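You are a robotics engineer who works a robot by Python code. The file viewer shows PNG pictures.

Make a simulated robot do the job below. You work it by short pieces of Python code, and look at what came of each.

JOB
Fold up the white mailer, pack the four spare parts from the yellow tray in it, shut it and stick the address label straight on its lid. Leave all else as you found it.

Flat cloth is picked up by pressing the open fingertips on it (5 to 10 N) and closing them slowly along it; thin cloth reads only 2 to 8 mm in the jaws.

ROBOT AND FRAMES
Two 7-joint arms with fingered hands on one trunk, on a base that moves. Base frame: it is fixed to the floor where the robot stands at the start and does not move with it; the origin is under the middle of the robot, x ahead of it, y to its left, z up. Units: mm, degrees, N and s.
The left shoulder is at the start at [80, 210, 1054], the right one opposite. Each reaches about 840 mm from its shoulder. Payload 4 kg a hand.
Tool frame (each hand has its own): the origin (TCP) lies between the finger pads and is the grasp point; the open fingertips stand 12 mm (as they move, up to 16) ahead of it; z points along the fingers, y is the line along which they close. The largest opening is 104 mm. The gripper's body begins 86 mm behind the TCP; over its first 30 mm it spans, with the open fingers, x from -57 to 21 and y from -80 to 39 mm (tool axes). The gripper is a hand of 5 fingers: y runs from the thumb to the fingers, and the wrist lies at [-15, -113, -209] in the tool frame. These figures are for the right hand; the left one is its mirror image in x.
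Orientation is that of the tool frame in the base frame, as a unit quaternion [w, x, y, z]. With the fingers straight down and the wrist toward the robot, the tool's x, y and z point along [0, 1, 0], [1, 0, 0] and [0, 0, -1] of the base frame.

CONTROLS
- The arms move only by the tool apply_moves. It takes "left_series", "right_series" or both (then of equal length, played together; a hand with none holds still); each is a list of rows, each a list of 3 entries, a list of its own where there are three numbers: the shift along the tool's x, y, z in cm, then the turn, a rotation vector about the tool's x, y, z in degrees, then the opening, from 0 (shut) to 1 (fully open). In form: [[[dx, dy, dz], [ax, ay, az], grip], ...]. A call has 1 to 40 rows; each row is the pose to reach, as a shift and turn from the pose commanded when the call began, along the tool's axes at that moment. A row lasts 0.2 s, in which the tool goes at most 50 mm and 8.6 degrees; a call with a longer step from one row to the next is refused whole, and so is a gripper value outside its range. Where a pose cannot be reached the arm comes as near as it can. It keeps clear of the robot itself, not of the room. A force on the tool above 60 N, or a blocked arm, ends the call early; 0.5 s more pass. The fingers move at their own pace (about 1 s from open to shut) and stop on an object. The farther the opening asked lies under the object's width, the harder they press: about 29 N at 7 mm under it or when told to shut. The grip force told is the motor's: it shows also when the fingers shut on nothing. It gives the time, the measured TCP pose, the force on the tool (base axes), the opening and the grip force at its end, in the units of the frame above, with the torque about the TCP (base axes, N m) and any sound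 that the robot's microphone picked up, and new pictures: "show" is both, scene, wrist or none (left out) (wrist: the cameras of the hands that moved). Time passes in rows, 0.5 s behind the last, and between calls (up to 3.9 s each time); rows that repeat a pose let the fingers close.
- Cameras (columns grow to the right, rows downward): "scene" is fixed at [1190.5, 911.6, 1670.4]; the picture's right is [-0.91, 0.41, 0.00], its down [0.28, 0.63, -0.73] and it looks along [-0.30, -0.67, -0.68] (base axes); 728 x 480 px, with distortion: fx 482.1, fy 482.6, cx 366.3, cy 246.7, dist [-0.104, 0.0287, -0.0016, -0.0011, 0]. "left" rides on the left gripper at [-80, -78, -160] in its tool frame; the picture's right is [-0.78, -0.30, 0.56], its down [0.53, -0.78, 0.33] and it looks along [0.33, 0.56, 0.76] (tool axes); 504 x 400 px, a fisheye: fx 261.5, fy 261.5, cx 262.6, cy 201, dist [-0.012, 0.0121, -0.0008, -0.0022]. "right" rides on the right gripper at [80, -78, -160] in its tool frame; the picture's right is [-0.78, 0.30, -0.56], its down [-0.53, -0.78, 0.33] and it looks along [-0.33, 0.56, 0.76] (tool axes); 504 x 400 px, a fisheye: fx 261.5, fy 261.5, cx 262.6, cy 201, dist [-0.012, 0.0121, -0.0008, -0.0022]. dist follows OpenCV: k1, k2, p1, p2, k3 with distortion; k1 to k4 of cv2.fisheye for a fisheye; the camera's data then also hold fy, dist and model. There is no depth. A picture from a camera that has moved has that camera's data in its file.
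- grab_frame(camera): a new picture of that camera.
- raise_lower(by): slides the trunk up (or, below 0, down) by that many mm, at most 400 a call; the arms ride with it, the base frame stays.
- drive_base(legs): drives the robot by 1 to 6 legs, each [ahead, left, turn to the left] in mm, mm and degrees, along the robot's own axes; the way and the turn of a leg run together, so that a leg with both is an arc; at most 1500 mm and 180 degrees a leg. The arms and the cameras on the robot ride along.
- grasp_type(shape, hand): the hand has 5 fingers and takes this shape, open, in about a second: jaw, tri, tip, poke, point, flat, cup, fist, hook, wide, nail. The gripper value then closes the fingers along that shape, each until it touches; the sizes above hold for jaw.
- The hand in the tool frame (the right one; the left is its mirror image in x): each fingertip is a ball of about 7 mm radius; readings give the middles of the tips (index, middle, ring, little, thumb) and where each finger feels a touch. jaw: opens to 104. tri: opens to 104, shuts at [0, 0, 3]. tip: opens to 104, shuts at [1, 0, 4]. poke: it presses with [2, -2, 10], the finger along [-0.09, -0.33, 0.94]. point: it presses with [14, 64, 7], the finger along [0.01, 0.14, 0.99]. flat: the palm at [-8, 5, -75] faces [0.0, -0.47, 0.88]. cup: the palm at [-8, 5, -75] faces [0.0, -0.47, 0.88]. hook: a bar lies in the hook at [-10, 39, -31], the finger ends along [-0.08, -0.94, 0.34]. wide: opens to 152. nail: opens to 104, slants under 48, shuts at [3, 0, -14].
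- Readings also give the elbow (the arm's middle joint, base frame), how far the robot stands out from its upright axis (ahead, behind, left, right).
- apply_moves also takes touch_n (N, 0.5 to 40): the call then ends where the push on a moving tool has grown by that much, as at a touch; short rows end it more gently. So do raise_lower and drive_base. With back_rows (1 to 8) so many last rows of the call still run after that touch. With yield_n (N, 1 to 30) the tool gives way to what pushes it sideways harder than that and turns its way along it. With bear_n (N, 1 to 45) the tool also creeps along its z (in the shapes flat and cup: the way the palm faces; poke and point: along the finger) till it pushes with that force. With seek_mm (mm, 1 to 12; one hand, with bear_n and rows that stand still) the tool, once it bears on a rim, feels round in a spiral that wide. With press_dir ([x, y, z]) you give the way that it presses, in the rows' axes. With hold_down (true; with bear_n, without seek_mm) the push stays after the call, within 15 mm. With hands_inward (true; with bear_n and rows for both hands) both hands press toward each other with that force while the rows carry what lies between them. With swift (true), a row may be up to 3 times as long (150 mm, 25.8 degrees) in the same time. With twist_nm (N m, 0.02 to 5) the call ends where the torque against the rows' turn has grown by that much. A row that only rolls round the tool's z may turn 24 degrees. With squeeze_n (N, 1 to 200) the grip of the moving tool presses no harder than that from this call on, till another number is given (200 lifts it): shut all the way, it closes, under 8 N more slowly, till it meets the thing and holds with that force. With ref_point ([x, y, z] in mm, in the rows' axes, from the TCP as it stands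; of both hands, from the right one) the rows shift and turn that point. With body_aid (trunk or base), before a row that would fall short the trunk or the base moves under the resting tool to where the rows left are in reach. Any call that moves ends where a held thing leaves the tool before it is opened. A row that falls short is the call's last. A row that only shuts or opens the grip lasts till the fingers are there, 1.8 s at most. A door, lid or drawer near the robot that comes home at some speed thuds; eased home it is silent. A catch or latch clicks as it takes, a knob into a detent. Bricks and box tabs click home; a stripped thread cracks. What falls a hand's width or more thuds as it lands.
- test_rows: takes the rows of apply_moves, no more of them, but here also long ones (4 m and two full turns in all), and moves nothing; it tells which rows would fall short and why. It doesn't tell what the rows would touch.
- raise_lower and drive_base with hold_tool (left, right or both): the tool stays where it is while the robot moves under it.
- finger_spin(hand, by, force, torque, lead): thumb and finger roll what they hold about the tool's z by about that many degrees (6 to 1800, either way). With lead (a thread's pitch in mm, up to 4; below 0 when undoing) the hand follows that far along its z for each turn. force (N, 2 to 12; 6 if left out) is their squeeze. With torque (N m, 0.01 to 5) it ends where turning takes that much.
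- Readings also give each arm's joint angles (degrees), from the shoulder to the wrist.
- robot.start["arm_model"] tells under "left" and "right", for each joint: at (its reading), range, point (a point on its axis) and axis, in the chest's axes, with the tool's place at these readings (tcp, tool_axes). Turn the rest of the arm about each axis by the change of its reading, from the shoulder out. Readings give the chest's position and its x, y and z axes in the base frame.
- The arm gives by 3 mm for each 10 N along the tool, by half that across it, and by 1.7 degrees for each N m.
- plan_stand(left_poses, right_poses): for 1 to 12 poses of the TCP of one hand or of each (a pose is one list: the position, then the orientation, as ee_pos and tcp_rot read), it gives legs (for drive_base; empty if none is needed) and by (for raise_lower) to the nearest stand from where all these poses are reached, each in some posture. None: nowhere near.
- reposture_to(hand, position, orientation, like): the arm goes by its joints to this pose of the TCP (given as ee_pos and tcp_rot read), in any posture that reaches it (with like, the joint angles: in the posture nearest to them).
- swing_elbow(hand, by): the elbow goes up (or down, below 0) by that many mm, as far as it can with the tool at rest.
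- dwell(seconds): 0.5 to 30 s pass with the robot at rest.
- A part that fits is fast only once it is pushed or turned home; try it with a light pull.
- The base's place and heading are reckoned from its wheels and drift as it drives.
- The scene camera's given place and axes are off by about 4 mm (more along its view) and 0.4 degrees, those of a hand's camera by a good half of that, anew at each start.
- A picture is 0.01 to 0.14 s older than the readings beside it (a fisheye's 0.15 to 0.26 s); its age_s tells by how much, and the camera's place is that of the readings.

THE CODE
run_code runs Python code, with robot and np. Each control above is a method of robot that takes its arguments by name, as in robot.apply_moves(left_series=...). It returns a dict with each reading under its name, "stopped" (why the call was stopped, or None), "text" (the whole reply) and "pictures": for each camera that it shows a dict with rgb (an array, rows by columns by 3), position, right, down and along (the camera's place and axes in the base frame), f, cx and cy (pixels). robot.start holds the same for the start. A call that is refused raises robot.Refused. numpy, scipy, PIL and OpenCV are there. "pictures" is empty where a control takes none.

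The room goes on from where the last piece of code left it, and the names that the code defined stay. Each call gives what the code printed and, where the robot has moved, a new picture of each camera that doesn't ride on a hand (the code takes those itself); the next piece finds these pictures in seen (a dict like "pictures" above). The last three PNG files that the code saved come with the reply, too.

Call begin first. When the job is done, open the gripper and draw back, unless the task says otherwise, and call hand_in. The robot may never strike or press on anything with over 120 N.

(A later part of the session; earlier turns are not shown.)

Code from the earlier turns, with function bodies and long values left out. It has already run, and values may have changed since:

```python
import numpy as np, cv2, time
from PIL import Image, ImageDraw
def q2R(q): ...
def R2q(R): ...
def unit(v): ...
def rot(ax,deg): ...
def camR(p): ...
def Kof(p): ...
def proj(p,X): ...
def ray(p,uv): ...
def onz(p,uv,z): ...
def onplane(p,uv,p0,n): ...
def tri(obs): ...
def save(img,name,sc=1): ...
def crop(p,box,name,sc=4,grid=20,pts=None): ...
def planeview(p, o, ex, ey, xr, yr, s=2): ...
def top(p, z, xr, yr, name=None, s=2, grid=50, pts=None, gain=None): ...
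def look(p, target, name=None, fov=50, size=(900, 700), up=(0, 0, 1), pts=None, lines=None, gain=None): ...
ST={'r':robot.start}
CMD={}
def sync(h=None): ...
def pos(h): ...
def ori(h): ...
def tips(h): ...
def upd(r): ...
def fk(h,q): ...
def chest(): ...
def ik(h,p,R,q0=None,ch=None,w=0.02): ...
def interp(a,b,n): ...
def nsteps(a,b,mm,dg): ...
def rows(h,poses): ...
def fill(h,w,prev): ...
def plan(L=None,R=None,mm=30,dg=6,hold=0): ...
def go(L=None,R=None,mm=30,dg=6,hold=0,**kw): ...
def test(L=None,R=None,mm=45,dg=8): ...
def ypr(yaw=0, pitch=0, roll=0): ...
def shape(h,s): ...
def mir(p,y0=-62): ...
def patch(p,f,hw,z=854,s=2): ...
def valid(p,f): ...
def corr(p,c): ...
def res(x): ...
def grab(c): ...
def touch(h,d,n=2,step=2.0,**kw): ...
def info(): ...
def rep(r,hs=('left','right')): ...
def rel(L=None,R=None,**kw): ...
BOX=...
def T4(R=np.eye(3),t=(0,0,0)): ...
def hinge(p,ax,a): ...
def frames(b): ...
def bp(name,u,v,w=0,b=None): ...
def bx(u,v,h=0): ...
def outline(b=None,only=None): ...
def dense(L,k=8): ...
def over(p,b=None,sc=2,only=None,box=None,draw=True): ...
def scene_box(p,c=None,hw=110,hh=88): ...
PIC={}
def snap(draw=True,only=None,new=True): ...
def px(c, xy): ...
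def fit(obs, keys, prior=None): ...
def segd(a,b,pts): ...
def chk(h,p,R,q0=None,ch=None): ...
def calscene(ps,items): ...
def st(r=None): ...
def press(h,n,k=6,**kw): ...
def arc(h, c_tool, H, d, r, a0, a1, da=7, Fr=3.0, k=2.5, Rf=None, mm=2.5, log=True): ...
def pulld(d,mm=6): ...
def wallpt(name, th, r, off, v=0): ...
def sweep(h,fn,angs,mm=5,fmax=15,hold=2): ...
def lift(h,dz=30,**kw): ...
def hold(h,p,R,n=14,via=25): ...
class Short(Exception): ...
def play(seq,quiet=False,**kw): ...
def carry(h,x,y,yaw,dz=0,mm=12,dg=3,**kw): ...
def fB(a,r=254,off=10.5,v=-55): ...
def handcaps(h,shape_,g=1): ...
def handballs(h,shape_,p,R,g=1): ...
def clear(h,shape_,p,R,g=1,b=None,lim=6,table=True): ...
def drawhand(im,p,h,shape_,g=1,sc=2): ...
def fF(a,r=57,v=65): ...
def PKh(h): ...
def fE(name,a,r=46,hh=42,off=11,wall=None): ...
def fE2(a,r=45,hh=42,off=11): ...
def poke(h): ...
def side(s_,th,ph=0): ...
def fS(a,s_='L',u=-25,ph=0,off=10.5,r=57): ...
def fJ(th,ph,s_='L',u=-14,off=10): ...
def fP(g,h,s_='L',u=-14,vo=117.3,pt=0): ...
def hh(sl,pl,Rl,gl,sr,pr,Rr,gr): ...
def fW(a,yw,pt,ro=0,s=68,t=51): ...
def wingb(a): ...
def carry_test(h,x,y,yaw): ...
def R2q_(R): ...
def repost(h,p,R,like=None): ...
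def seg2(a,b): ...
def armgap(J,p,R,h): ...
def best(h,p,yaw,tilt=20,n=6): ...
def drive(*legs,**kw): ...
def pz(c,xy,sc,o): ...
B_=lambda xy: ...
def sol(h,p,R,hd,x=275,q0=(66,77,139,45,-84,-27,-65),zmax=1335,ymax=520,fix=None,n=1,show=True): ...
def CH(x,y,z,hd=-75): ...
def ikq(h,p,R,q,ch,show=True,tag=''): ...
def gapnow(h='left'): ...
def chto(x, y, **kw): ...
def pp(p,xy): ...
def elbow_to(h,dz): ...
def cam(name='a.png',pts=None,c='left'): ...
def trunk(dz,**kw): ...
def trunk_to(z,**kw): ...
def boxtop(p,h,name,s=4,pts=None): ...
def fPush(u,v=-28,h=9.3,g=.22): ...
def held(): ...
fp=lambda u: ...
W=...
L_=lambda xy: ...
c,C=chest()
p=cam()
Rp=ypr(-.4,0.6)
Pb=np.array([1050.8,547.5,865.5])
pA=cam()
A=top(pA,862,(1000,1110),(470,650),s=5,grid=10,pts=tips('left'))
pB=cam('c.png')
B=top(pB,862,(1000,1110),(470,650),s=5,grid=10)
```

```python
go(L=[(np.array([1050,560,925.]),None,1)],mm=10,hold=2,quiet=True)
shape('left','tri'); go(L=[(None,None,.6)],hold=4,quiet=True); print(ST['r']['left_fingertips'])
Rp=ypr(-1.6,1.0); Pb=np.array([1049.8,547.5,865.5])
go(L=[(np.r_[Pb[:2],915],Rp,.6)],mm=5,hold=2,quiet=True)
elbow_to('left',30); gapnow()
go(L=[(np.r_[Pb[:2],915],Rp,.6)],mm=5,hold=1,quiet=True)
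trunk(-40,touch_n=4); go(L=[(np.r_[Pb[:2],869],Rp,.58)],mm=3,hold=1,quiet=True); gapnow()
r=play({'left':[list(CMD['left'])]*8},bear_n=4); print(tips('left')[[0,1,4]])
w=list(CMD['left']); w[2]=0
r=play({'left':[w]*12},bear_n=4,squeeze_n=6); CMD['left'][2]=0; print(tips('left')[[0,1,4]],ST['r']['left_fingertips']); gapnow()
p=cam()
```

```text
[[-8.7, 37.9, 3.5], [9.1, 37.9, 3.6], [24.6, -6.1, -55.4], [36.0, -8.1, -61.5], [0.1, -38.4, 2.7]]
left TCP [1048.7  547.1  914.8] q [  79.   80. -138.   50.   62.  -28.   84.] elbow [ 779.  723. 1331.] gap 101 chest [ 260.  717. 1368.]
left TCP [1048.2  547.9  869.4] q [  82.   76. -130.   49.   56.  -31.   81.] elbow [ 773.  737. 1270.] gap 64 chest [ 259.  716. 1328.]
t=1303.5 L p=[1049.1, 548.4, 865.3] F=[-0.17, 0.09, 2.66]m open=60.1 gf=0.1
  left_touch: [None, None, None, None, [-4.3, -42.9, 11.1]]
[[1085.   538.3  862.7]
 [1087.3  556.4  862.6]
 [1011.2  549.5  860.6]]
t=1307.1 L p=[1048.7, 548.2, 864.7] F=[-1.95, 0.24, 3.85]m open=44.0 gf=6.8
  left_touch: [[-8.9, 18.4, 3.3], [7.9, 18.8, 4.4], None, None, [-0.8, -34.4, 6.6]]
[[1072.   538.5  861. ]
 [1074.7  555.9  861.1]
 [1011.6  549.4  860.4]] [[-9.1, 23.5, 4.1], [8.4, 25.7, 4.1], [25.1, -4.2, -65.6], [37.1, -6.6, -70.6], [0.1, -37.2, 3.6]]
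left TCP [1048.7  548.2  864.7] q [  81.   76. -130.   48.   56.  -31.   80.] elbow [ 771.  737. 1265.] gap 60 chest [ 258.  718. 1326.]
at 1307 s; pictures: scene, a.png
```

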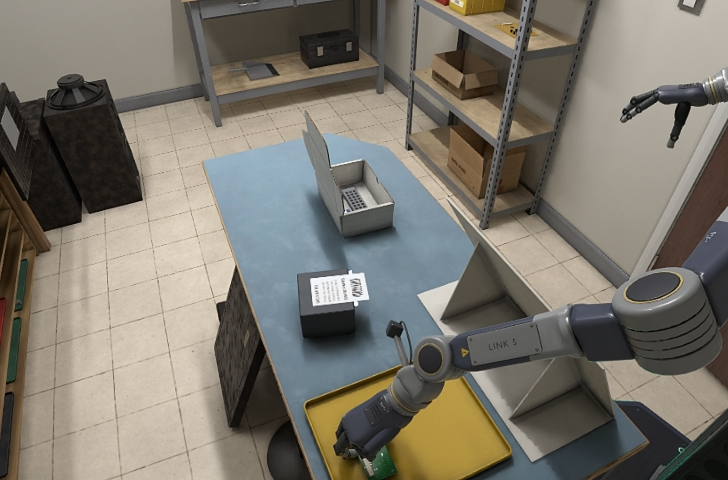

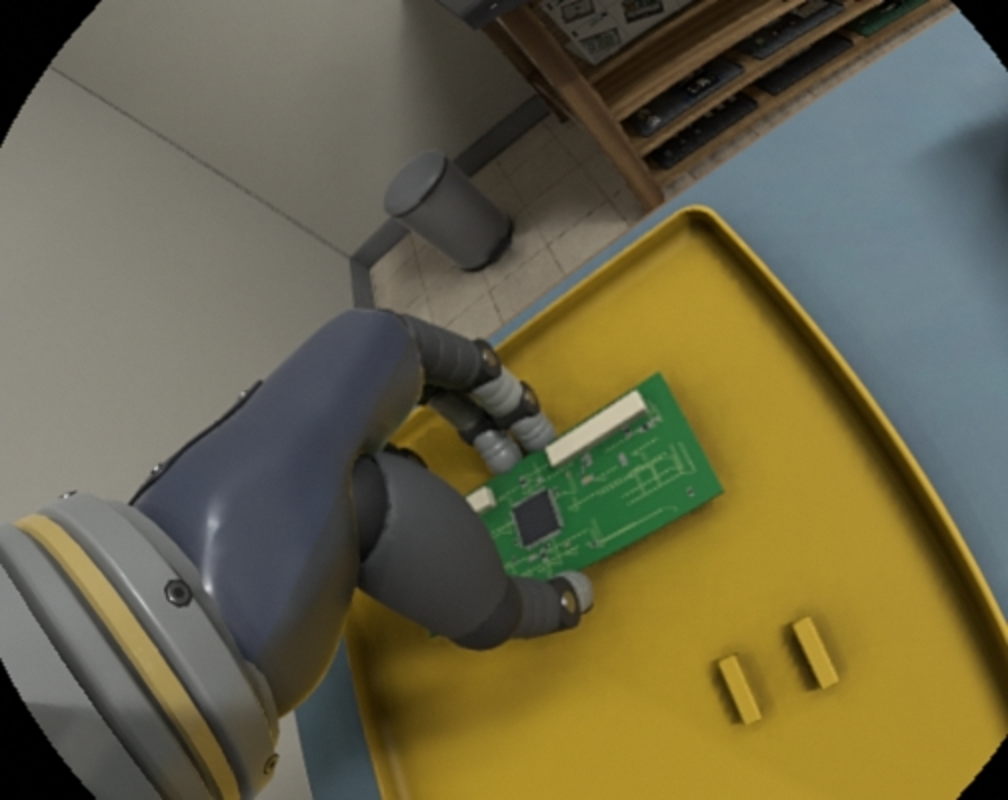

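```python
def tch():
    r=ST['r']; T=np.array(r['left_fingertips']); print(r['t'],r['left_opening'],r['left_gripper_force'],[(i,np.round(np.array(t)-T[i],1).tolist()) for i,t in enumerate(r.get('left_touch',[])) if t],r['stopped'])
go(L=[(CMD['left'][0]+[0,0,7],)],mm=2,hold=2,quiet=True); tch(); p0=grab('left')
for k in range(3): upd(robot.dwell(seconds=3)); tch()
p1=cam()
Image.fromarray(np.hstack([np.array(over(p,sc=4,box=(220,170,370,320),draw=False)) for p in (p0,p1)])).save('b.png'); print(pos('left'))
```

```text
1310.4 43.5 5.7 [(0, [0.1, -5.3, -0.7]), (1, [-0.1, -7.4, -0.3]), (4, [-0.3, 6.0, 2.3])] None
1313.4 43.3 6.2 [(0, [-0.1, -5.8, -0.2]), (1, [0.2, -6.1, -0.1]), (4, [0.4, 6.4, 0.8])] None
1316.4 43.2 6.3 [(0, [0.3, -5.7, 0.5]), (1, [-0.2, -5.6, -0.7]), (4, [0.4, 6.1, -1.4])] None
1319.5 42.9 5.7 [(0, [1.2, -4.9, 0.9]), (1, [-0.4, -6.0, 0.1]), (4, [0.1, 6.5, -0.9])] None
[1048.6  548.8  870.7]
at 1319 s; pictures: scene, a.png, b.png
```

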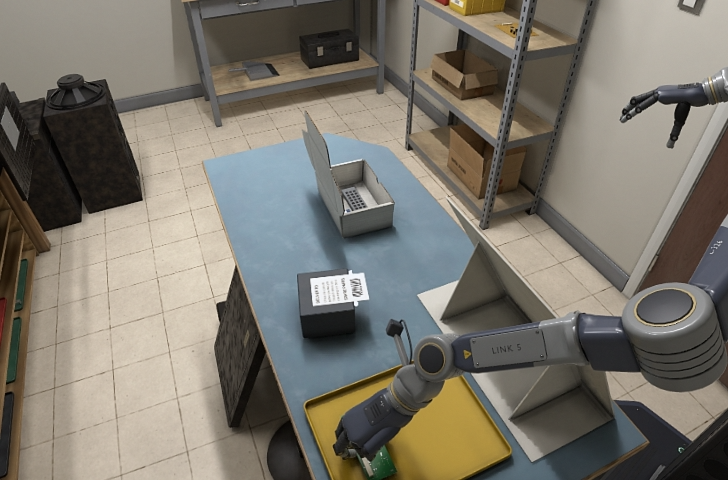

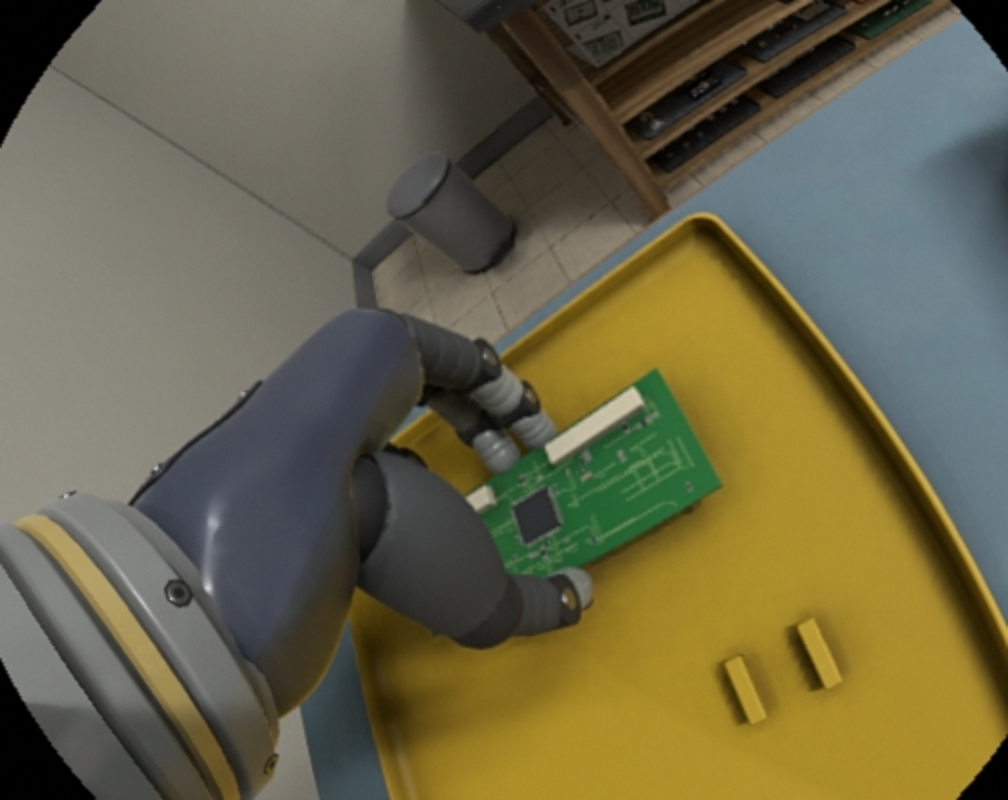

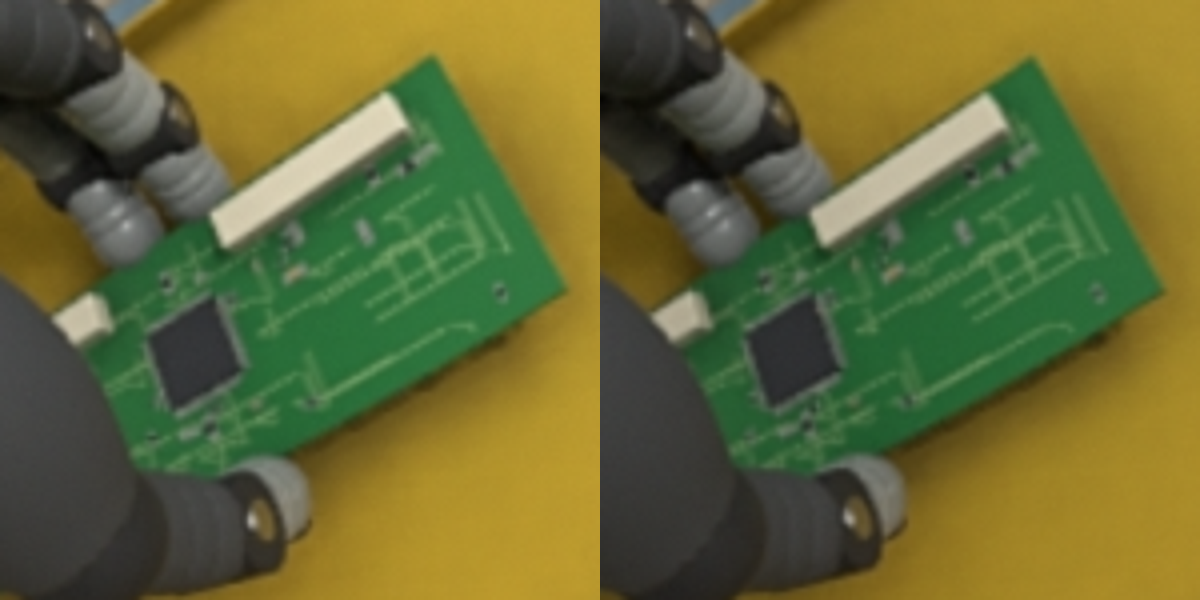

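```python
go(L=[(CMD['left'][0]+[0,0,4],)],mm=2,hold=2,quiet=True); tch(); p0=grab('left')
for k in range(6): upd(robot.dwell(seconds=5)); tch()
p1=cam()
Image.fromarray(np.hstack([np.array(over(p,sc=4,box=(220,170,370,320),draw=False)) for p in (p0,p1)])).save('b.png'); print(pos('left'))
def shift(pa,pb,box):
    x0,y0,x1,y1=box; a=cv2.cvtColor(pa['rgb'],cv2.COLOR_RGB2GRAY)[y0:y1,x0:x1].astype(np.float32); b=cv2.cvtColor(pb['rgb'],cv2.COLOR_RGB2GRAY)[y0:y1,x0:x1].astype(np.float32)
    M=np.eye(2,3,dtype=np.float32); cc,M=cv2.findTransformECC(a,b,M,cv2.MOTION_TRANSLATION,(3,100,1e-5),None,3); return M[:,2].round(2)
print(shift(p0,p1,(258,240,290,275)),shift(p0,p1,(300,195,345,255)))
```

```text
1322.5 42.9 5.8 [(0, [0.1, -5.7, -1.0]), (1, [-0.1, -5.3, -1.0]), (4, [0.9, 6.2, -1.3])] None
1327.5 43.2 5.9 [(0, [-0.3, -5.1, -0.2]), (1, [-0.6, -4.5, -0.1]), (4, [0.3, 6.2, -0.5])] None
1332.5 43.8 6.6 [(0, [0.2, -5.3, -0.5]), (1, [0.7, -3.7, 0.6]), (4, [0.0, 6.3, -1.6])] None
1337.6 43.9 5.9 [(0, [0.9, -5.1, -0.6]), (1, [0.0, -5.0, 0.5]), (4, [-0.2, 5.9, -0.4])] None
1342.6 43.1 5.6 [(0, [0.1, -5.7, -1.2]), (1, [0.2, -5.8, 0.0]), (4, [0.1, 6.1, -1.1])] None
1347.6 43.1 5.9 [(0, [-0.5, -5.0, -1.3]), (1, [1.1, -5.1, 0.2]), (4, [0.6, 6.4, -0.8])] None
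1352.6 43.1 5.8 [(0, [0.5, -4.7, 0.1]), (1, [0.4, -4.8, 0.2]), (4, [0.1, 7.2, -1.3])] None
[1049.   547.5  874.5]
[-0.5  0. ] [-0.1  0.2]
at 1353 s; pictures: scene, a.png, b.png
```

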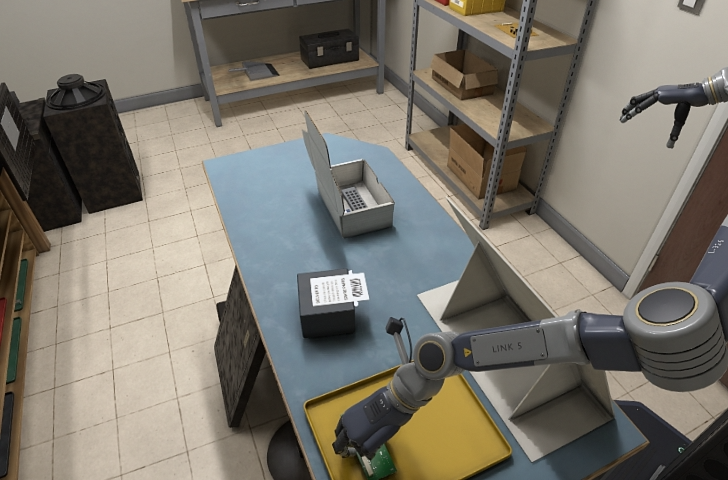

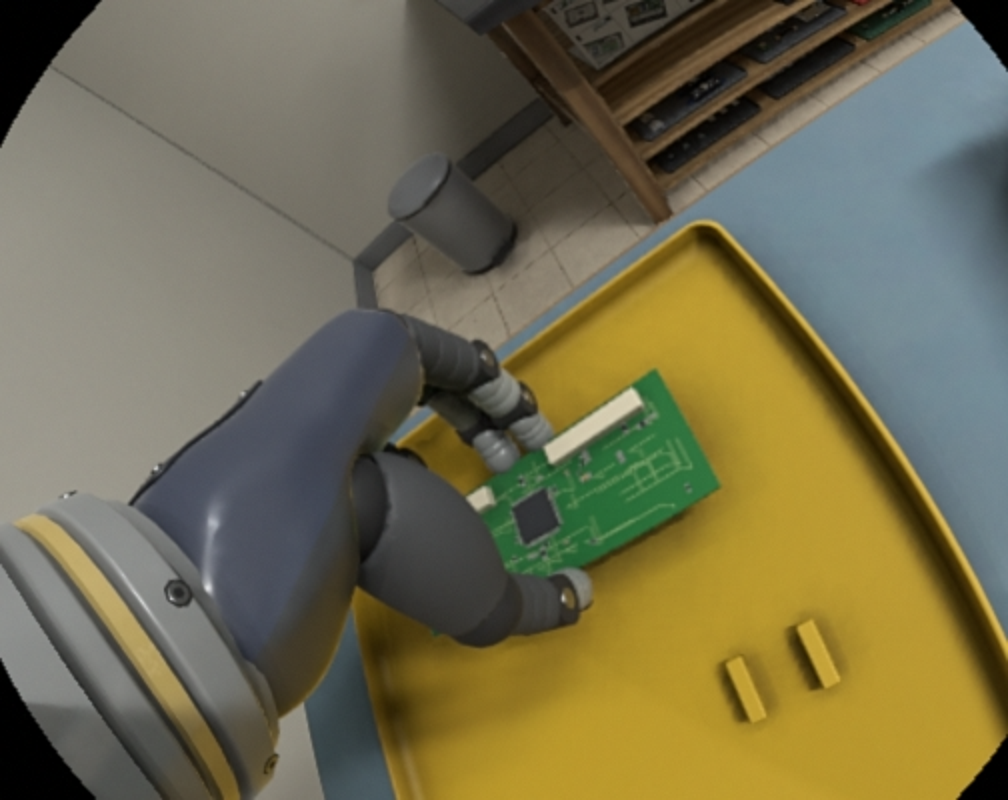

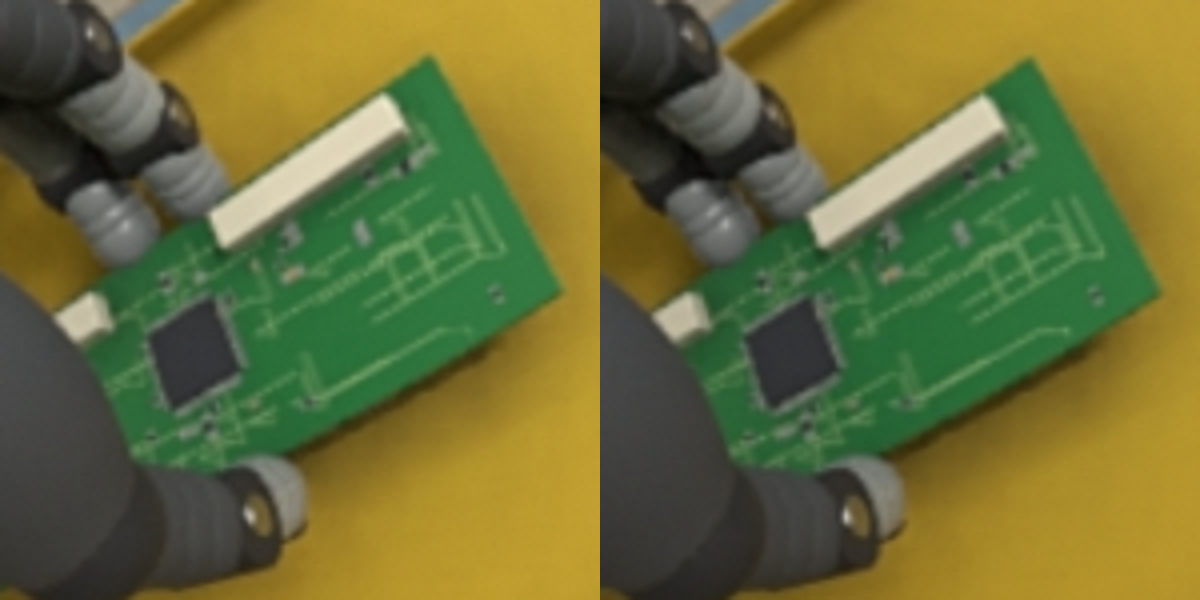

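```python
go(L=[(CMD['left'][0]+[0,0,20],)],mm=4,hold=1,quiet=True); tch()
trunk_to(1452); tch(); gapnow()
if ST['r']['left_opening']>40:
    go(L=[(np.array([1030,548,1160.]),)],mm=8,hold=1,quiet=True); tch(); gapnow()
    chto(235,690); tch(); chto(140,110); tch(); gapnow()
    cam()
```

```text
1356.0 43.2 6.1 [(0, [0.9, -3.9, 0.2]), (1, [0.7, -5.8, 0.4]), (4, [1.0, 5.7, -0.8])] None
1358.0 43.2 6.2 [(0, [0.8, -4.7, 0.2]), (1, [0.5, -5.9, 0.0]), (4, [0.1, 5.9, -0.4])] None
left TCP [1049.3  547.1 1016.8] q [  86.   77. -121.   54.   52.  -37.   77.] elbow [ 770.  761. 1388.] gap 151 chest [ 261.  718. 1447.]
1362.3 43.2 6.1 [(0, [0.8, -3.9, -0.9]), (1, [1.2, -5.1, 0.2]), (4, [0.2, 6.5, 0.4])] None
left TCP [1028.8  547.9 1160.9] q [  94.   94. -113.   74.   61.  -50.   73.] elbow [ 760.  804. 1481.] gap 231 chest [ 260.  717. 1454.]
[233.2, 691.7, -76.0] [491.0, 270.0, 767.0, 558.0] None None
1363.7 43.2 6.1 [(0, [1.3, -4.0, -0.5]), (1, [0.9, -5.2, 0.7]), (4, [-0.3, 7.2, 0.3])] None
[143.6, 112.1, -76.1] [489.0, 270.0, 770.0, 555.0] None None
1368.0 43.2 6.3 [(0, [0.6, -3.8, -0.3]), (1, [0.5, -4.9, 0.6]), (4, [0.2, 6.6, 0.5])] None
left TCP [ 915.2  -60.3 1160.6] q [  94.   94. -113.   74.   61.  -50.   73.] elbow [ 647.  196. 1481.] gap 332 chest [ 146.  111. 1454.]
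at 1368 s; pictures: scene, a.png
```

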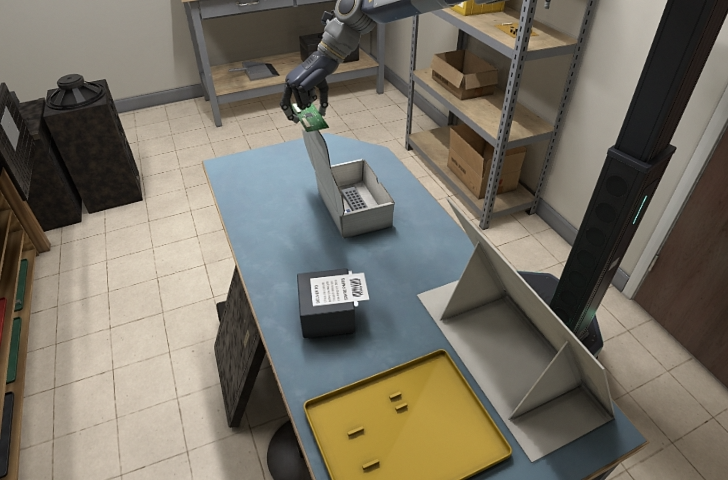

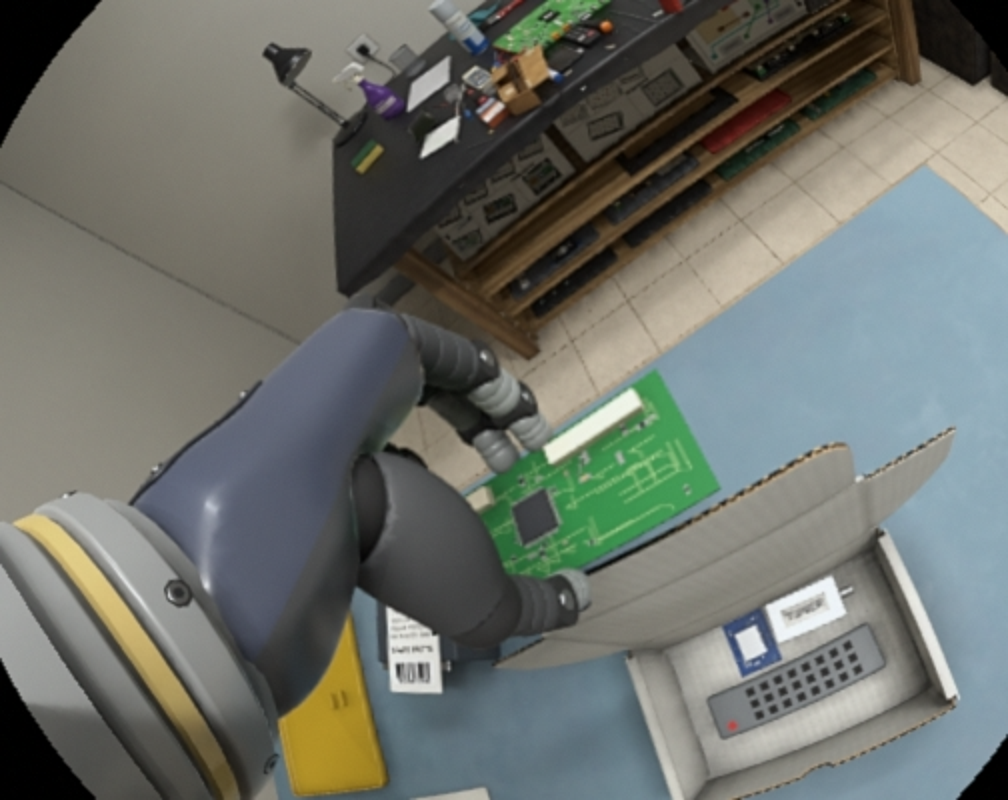

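```python
go(L=[(np.array([790,-70,1160.]),ypr(-3,1))],mm=10,hold=1,quiet=True); tch(); gapnow()
go(L=[(np.array([790,-70,1080.]),)],mm=10,hold=1,quiet=True); tch()
trunk(-100,touch_n=4); tch(); gapnow()
PIC['left']=grab('left'); over(PIC['left']).save('a.png'); boxtop(PIC['left'],15,'b.png')
print(ST['r']['left_fingertips'])
```

```text
1373.2 42.9 6.5 [(0, [0.7, -4.1, 0.9]), (1, [0.4, -6.2, 0.1]), (4, [0.7, 8.0, 0.1])] None
left TCP [ 789.5  -69.2 1159.9] q [ 100.   96. -114.  103.   48.  -61.   95.] elbow [ 633.  225. 1494.] gap 343 chest [ 146.  113. 1453.]
1375.2 42.9 6.0 [(0, [0.6, -4.3, -0.7]), (1, [0.5, -5.3, -0.3]), (4, [-0.5, 7.6, 0.4])] None
1382.0 42.2 5.7 [(0, [-0.9, -5.4, -0.4]), (1, [0.2, -4.8, 0.3]), (4, [1.2, 6.3, 1.0])] None
left TCP [788.7 -70.9 979.5] q [  97.   85. -122.   96.   36.  -58.  101.] elbow [ 641.  211. 1340.] gap 212 chest [ 145.  112. 1354.]
[[-8.5, 25.2, 3.8], [8.5, 25.4, 3.8], [25.1, -4.2, -65.6], [37.1, -6.6, -70.6], [-0.6, -36.1, 2.5]]
at 1382 s; pictures: scene, a.png, b.png
```

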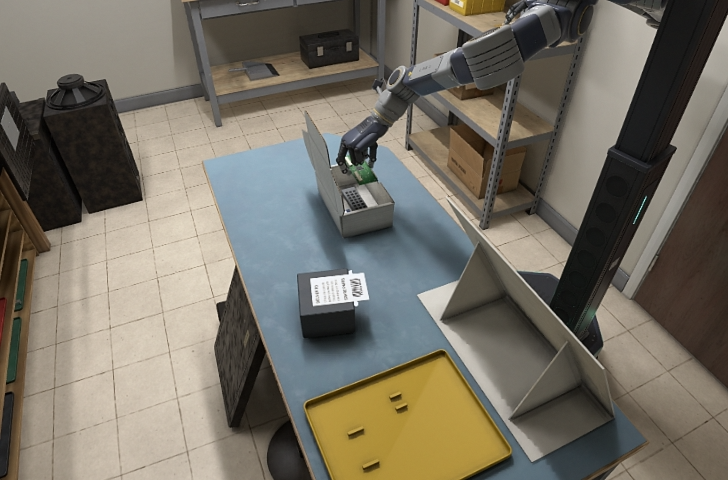

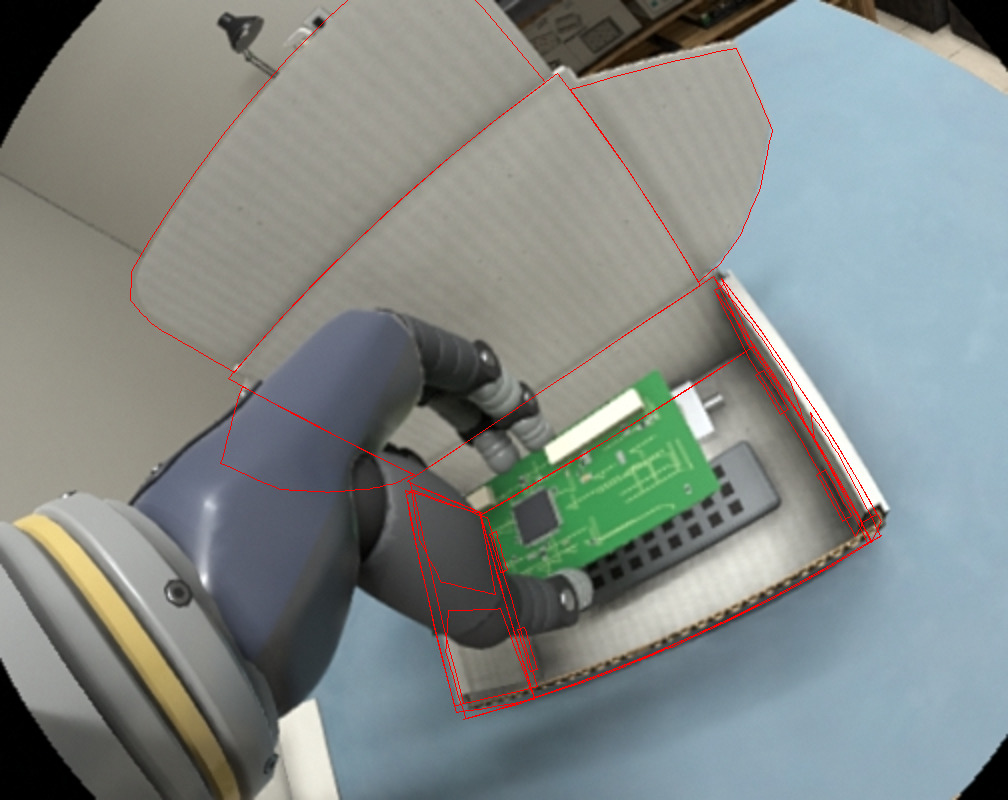

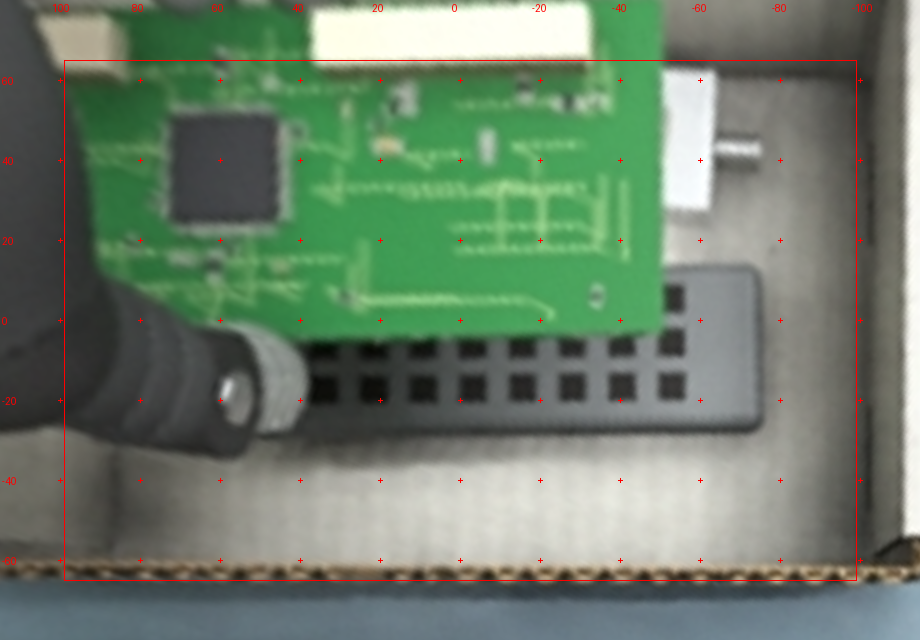

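```python
Ppl=bx(-0.5,-3,20); Rpl=ypr(BOX['yaw']-.3,1)
print(clear('left','jaw',Ppl,Rpl,.55,lim=14))
go(L=[(Ppl+[0,0,100],Rpl)],mm=6,hold=1,quiet=True)
trunk(-60,touch_n=3); go(L=[(Ppl+[0,0,14],Rpl)],mm=5,hold=2,quiet=True); tch()
r=touch('left',[0,0,-20],n=1.2,step=1.0); tch(); print(pos('left')-Ppl); cam()
```

```text
t2-base:9 t0-F:9 m2-base:9 i2-base:9 t2-table:11 m2-table:11 i2-table:11 r2-base:13
1391.6 42.2 5.6 [(0, [-1.1, -4.5, 0.7]), (1, [1.3, -5.9, -0.1]), (4, [1.3, 6.7, 0.7])] None
t=1395.6 STOP: stopped in row 18 (left hand): the force on the tool changed by as much as was asked; the commanded pose now l
L p=[795.7, -73.5, 870.6] F=[-0.3, 0.7, 0.6] open=42.9 gf=5.4
  left_touch: [[-8.9, 18.8, 3.7], [9.6, 20.4, 4.4], None, None, [0.4, -29.9, 3.5]]
1395.6 42.9 5.4 [(0, [-0.4, -6.4, -0.1]), (1, [1.1, -5.0, 0.6]), (4, [1.0, 6.2, 1.0])] stopped in row 18 (left hand): the force on the tool changed by as much as was asked; the commanded pose now lies on the row's line, as far along as the tool got
[ 0.1 -0.1 -2.1]
at 1396 s; pictures: scene, a.png
```

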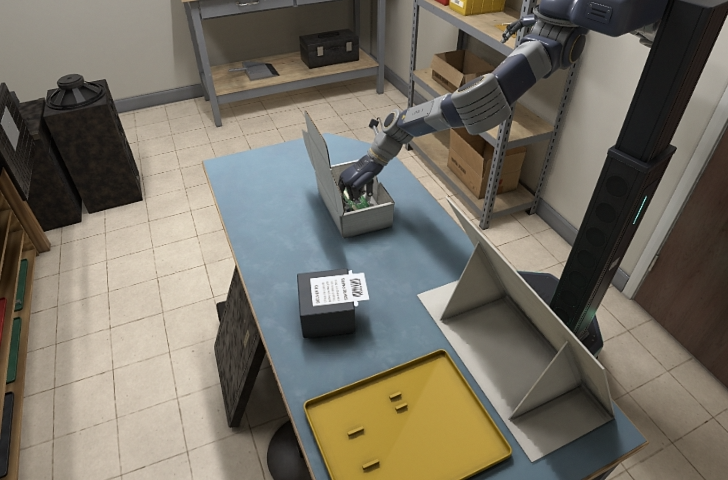

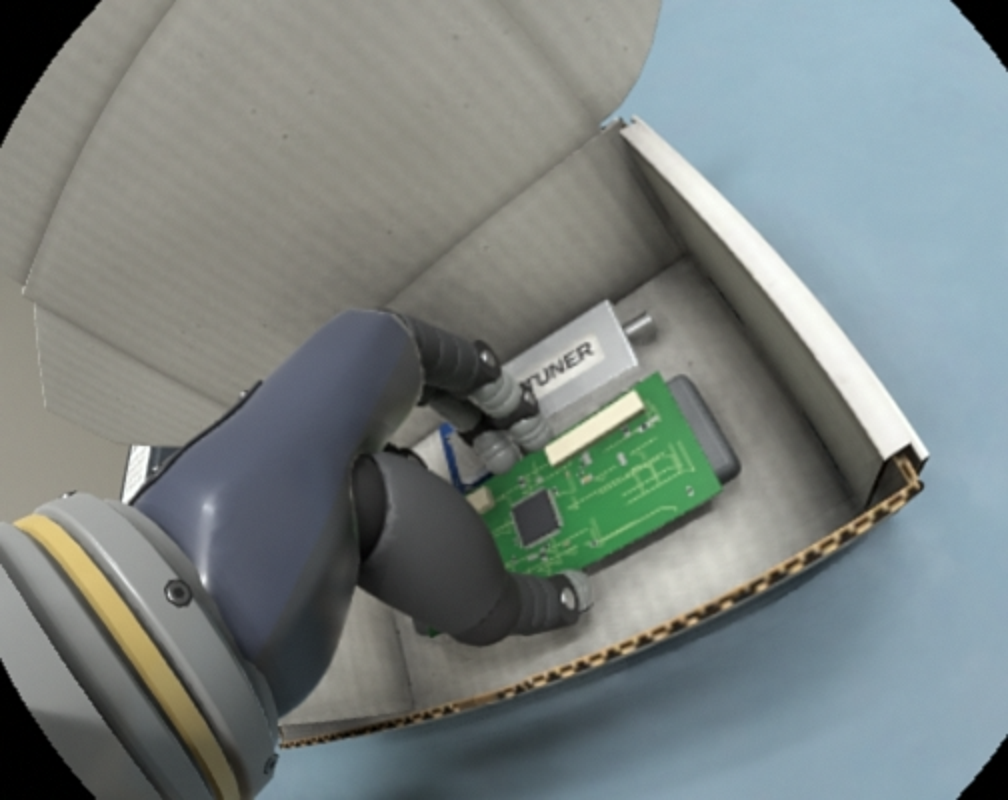

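```python
go(L=[(CMD['left'][0]+[-2,0,0],None,.54)],hold=4)
print(ST['r']['left_fingertips'])
go(L=[(CMD['left'][0]+[0,0,20],)],mm=3,hold=1)
go(L=[(CMD['left'][0]+[0,0,90],)],mm=10,hold=1,quiet=True)
trunk_to(1440)
go(L=[(np.array([760,30,1060.]),ypr(-20,0),1)],mm=15,hold=2,quiet=True); gapnow()
PIC['left']=grab('left'); over(PIC['left'],draw=False).save('a.png'); boxtop(PIC['left'],15,'b.png')
```

```text
t=1399.1 L p=[793.8, -73.5, 872.2] F=[-0.93, 0.07, 0.35]m open=57.1 gf=0.1
  left_touch: [[-9.0, 41.7, 6.7], [5.0, 41.5, 8.8], None, None, None]
[[-9.4, 36.5, 3.5], [7.2, 36.8, 4.4], [25.0, -5.7, -58.1], [36.9, -8.4, -62.6], [-0.1, -37.3, 3.0]]
t=1400.8 L p=[794.3, -74.5, 890.4] F=[-0.1, -1.1, -0.3] open=57.1 gf=0.1
!! short left [ 2.9 -8.8  7.8] [-0.1  0.1 -1.3]
t=1407.8 L p=[762.9, 21.2, 1067.8] F=[0.1, -0.2, 0.7] open=99.9 gf=0.0
R p=[94.7, -326.7, 1241.4] F=[0.1, 0.0, 0.6] open=96.0 gf=0.1
  left hand out of reach, approached as far as the arm can: row 9 (row 9: the arm would meet the robot's body; short by 10.0 mm and 1.0 degrees)
left elbow [609.6, 246.9, 1520.4] q [106.9, 102.4, -142.6, 105.1, 19.3, -28.9, 111.5] tips [[815.5, -6.6, 1064.7], [707.3, 41.1, 1066.6]]
right elbow [-291.5, -120.0, 1313.6] q [77.2, 65.7, -88.3, 134.6, 46.5, -62.8, 38.9] tips [[130.8, -371.9, 1253.9], [63.5, -278.4, 1225.6]]
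Traceback (most recent call last):
  File "code161", line 6, in <module>
    go(L=[(np.array([760,30,1060.]),ypr(-20,0),1)],mm=15,hold=2,quiet=True); gapnow()
    ~~^^^^^^^^^^^^^^^^^^^^^^^^^^^^^^^^^^^^^^^^^^^^^^^^^^^^^^^^^^^^^^^^^^^^^
  File "code39", line 23, in play
    rep(r); info(); raise Short(str(r.get('stopped')))
                    ^^^^^^^^^^^^^^^^^^^^^^^^^^^^^^^^^^
Short: None
at 1408 s; pictures: scene
```

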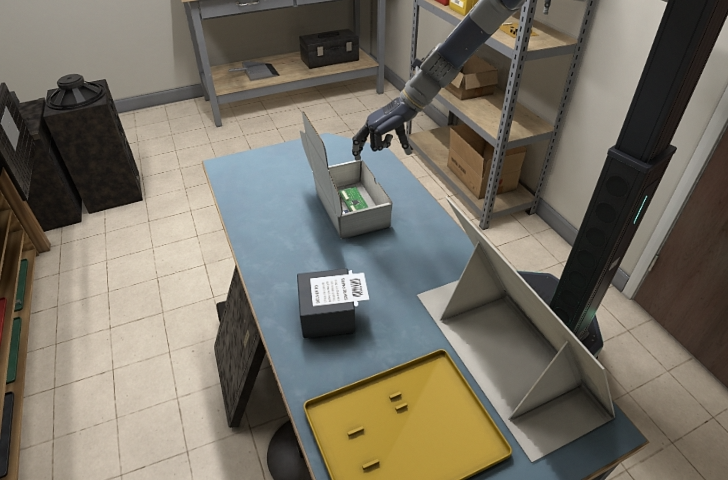

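```python
sync(); PIC['left']=grab('left'); over(PIC['left']).save('a.png'); boxtop(PIC['left'],15,'b.png')
crop(grab('scene'),(290,100,410,250),'c.png',sc=6,grid=0)
```

```text
at 1411 s; pictures: a.png, b.png, c.png
```

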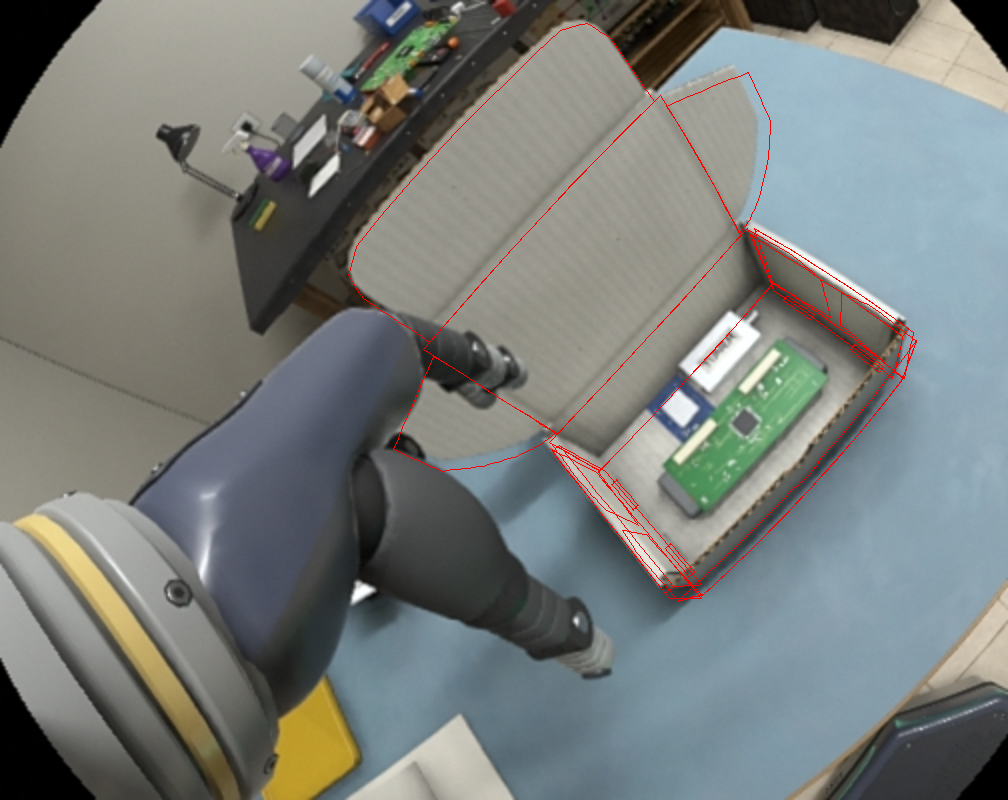

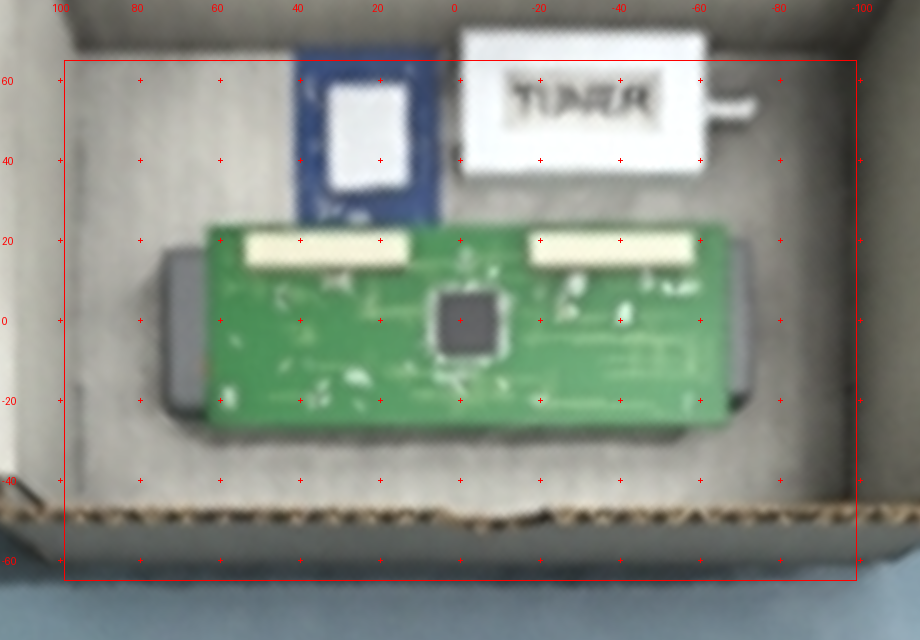

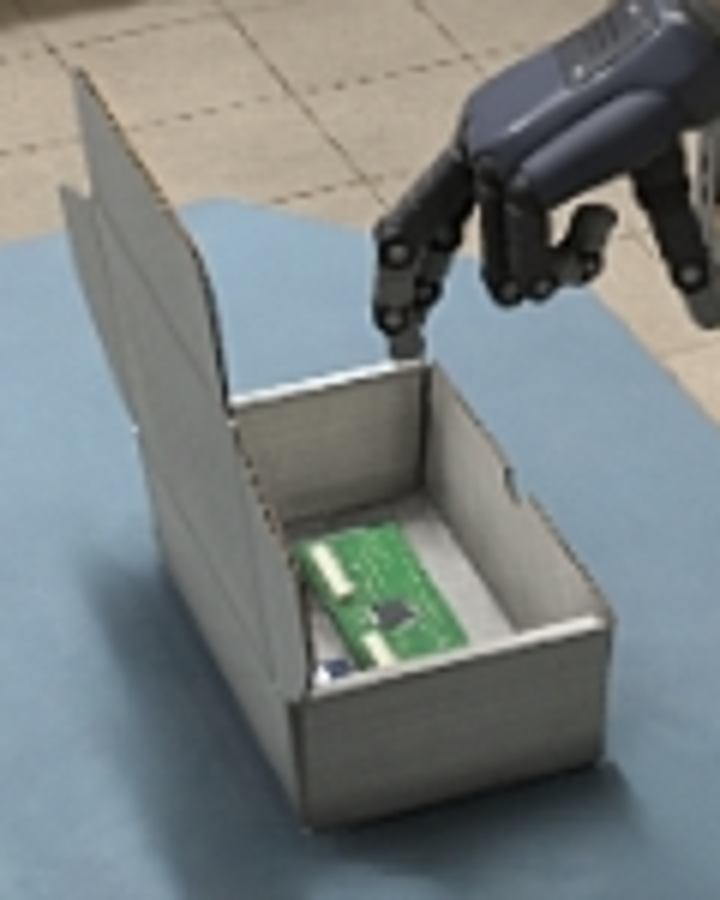

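```python
BOX.update(x=805,y=-71.5)
go(L=[(np.array([740,-20,1130.]),ypr(-25,0))],mm=20,hold=1,quiet=True)
elbow_to('left',-260); gapnow()
c,C=chest()
W=[(c+C@np.array([440,230,-240.]),ypr(-76-30,10))]
r=test(L=W); go(L=W,hold=1,quiet=True); gapnow()
shape('left','jaw')
drive([0,0,73.5]); chto(255,-85); info(); print(chest()[0])
```

```text
!! short left [ 22.9  40.9 -62. ] [-0.1  0.1 -6.3]
t=1412.9 L p=[762.9, 20.9, 1068.0] F=[1.2, -0.7, 0.2] open=99.2 gf=0.0
R p=[94.7, -326.8, 1241.5] F=[-0.9, -0.1, 0.5] open=96.0 gf=0.1
  left hand out of reach, approached as far as the arm can: row 1 (row 1: the arm would meet the robot's body; short by 20.0 mm and 2.0 degrees)
left elbow [609.6, 246.9, 1520.4] q [106.9, 102.4, -142.5, 105.1, 19.4, -29.0, 111.5] tips [[813.6, -4.4, 1065.2], [707.3, 40.8, 1066.8]]
right elbow [-291.5, -120.0, 1313.6] q [77.2, 65.8, -88.3, 134.6, 46.5, -62.9, 38.9] tips [[130.8, -372.0, 1254.0], [63.5, -278.5, 1225.7]]
Traceback (most recent call last):
  File "code163", line 2, in <module>
    go(L=[(np.array([740,-20,1130.]),ypr(-25,0))],mm=20,hold=1,quiet=True)
    ~~^^^^^^^^^^^^^^^^^^^^^^^^^^^^^^^^^^^^^^^^^^^^^^^^^^^^^^^^^^^^^^^^^^^^
  File "code39", line 23, in play
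    rep(r); info(); raise Short(str(r.get('stopped')))
                    ^^^^^^^^^^^^^^^^^^^^^^^^^^^^^^^^^^
Short: None
at 1413 s; pictures: scene
```

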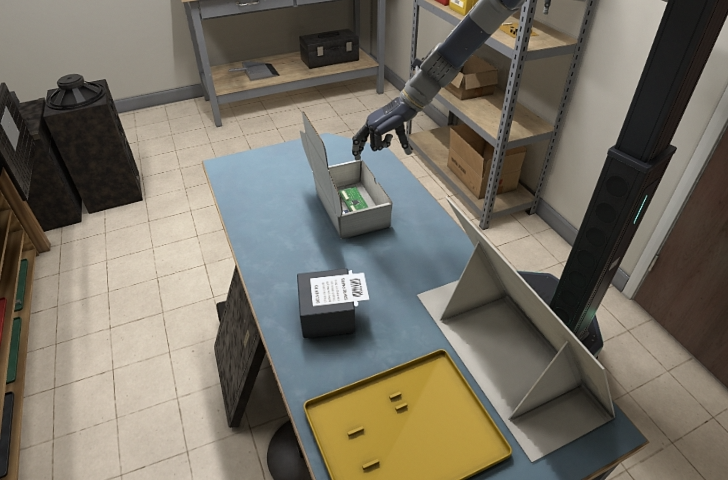

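```python
import inspect
r=elbow_to('left',-200); print(r['stopped']); rep(r); info(); gapnow('left'); print(chest()); print(r['robot x, y, heading'], r['stands out'])
print([k for k in r.keys()])
```

```text
None
t=1415.4 L p=[762.9, 20.9, 1068.0] F=[-0.4, -0.1, 0.3] open=99.2 gf=0.1
R p=[94.7, -326.8, 1241.5] F=[-0.2, 0.8, 0.2] open=96.0 gf=0.1
  left hand out of reach, approached as far as the arm can: row 1
left elbow [609.6, 246.9, 1520.4] q [106.9, 102.4, -142.5, 105.1, 19.4, -29.0, 111.5] tips [[813.6, -4.4, 1065.2], [707.3, 40.8, 1066.8]]
right elbow [-291.5, -120.0, 1313.6] q [77.2, 65.8, -88.3, 134.6, 46.5, -62.9, 38.9] tips [[130.8, -372.0, 1254.0], [63.5, -278.5, 1225.7]]
left TCP [ 762.9   20.9 1068. ] q [ 107.  102. -142.  105.   19.  -29.  112.] elbow [ 610.  246. 1518.] gap 215 chest [ 145.  112. 1438.]
(array([ 145.3,  111.8, 1437.8]), array([[ 0.2,  1. ,  0. ],
       [-1. ,  0.2, -0. ],
       [-0. , -0. ,  1. ]]))
[143.6, 112.1, -76.1] [489.0, 270.0, 652.0, 555.0]
['stopped', 'text', 't', 'left_ee_pos', 'left_tcp_rot', 'left_contact_force', 'left_ft_torque', 'left_opening', 'left_gripper_force', 'left_shape', 'left_fingertips', 'left_joint angles', 'left_elbow', 'left hand out of reach, approached as far as the arm can', 'right_ee_pos', 'right_tcp_rot', 'right_contact_force', 'right_ft_torque', 'right_opening', 'right_gripper_force', 'right_shape', 'right_fingertips', 'right_joint angles', 'right_elbow', 'trunk travel left (down, up)', 'robot x, y, heading', 'stands out', 'chest position', 'chest axes', 'pictures']
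at 1415 s; pictures: scene
```

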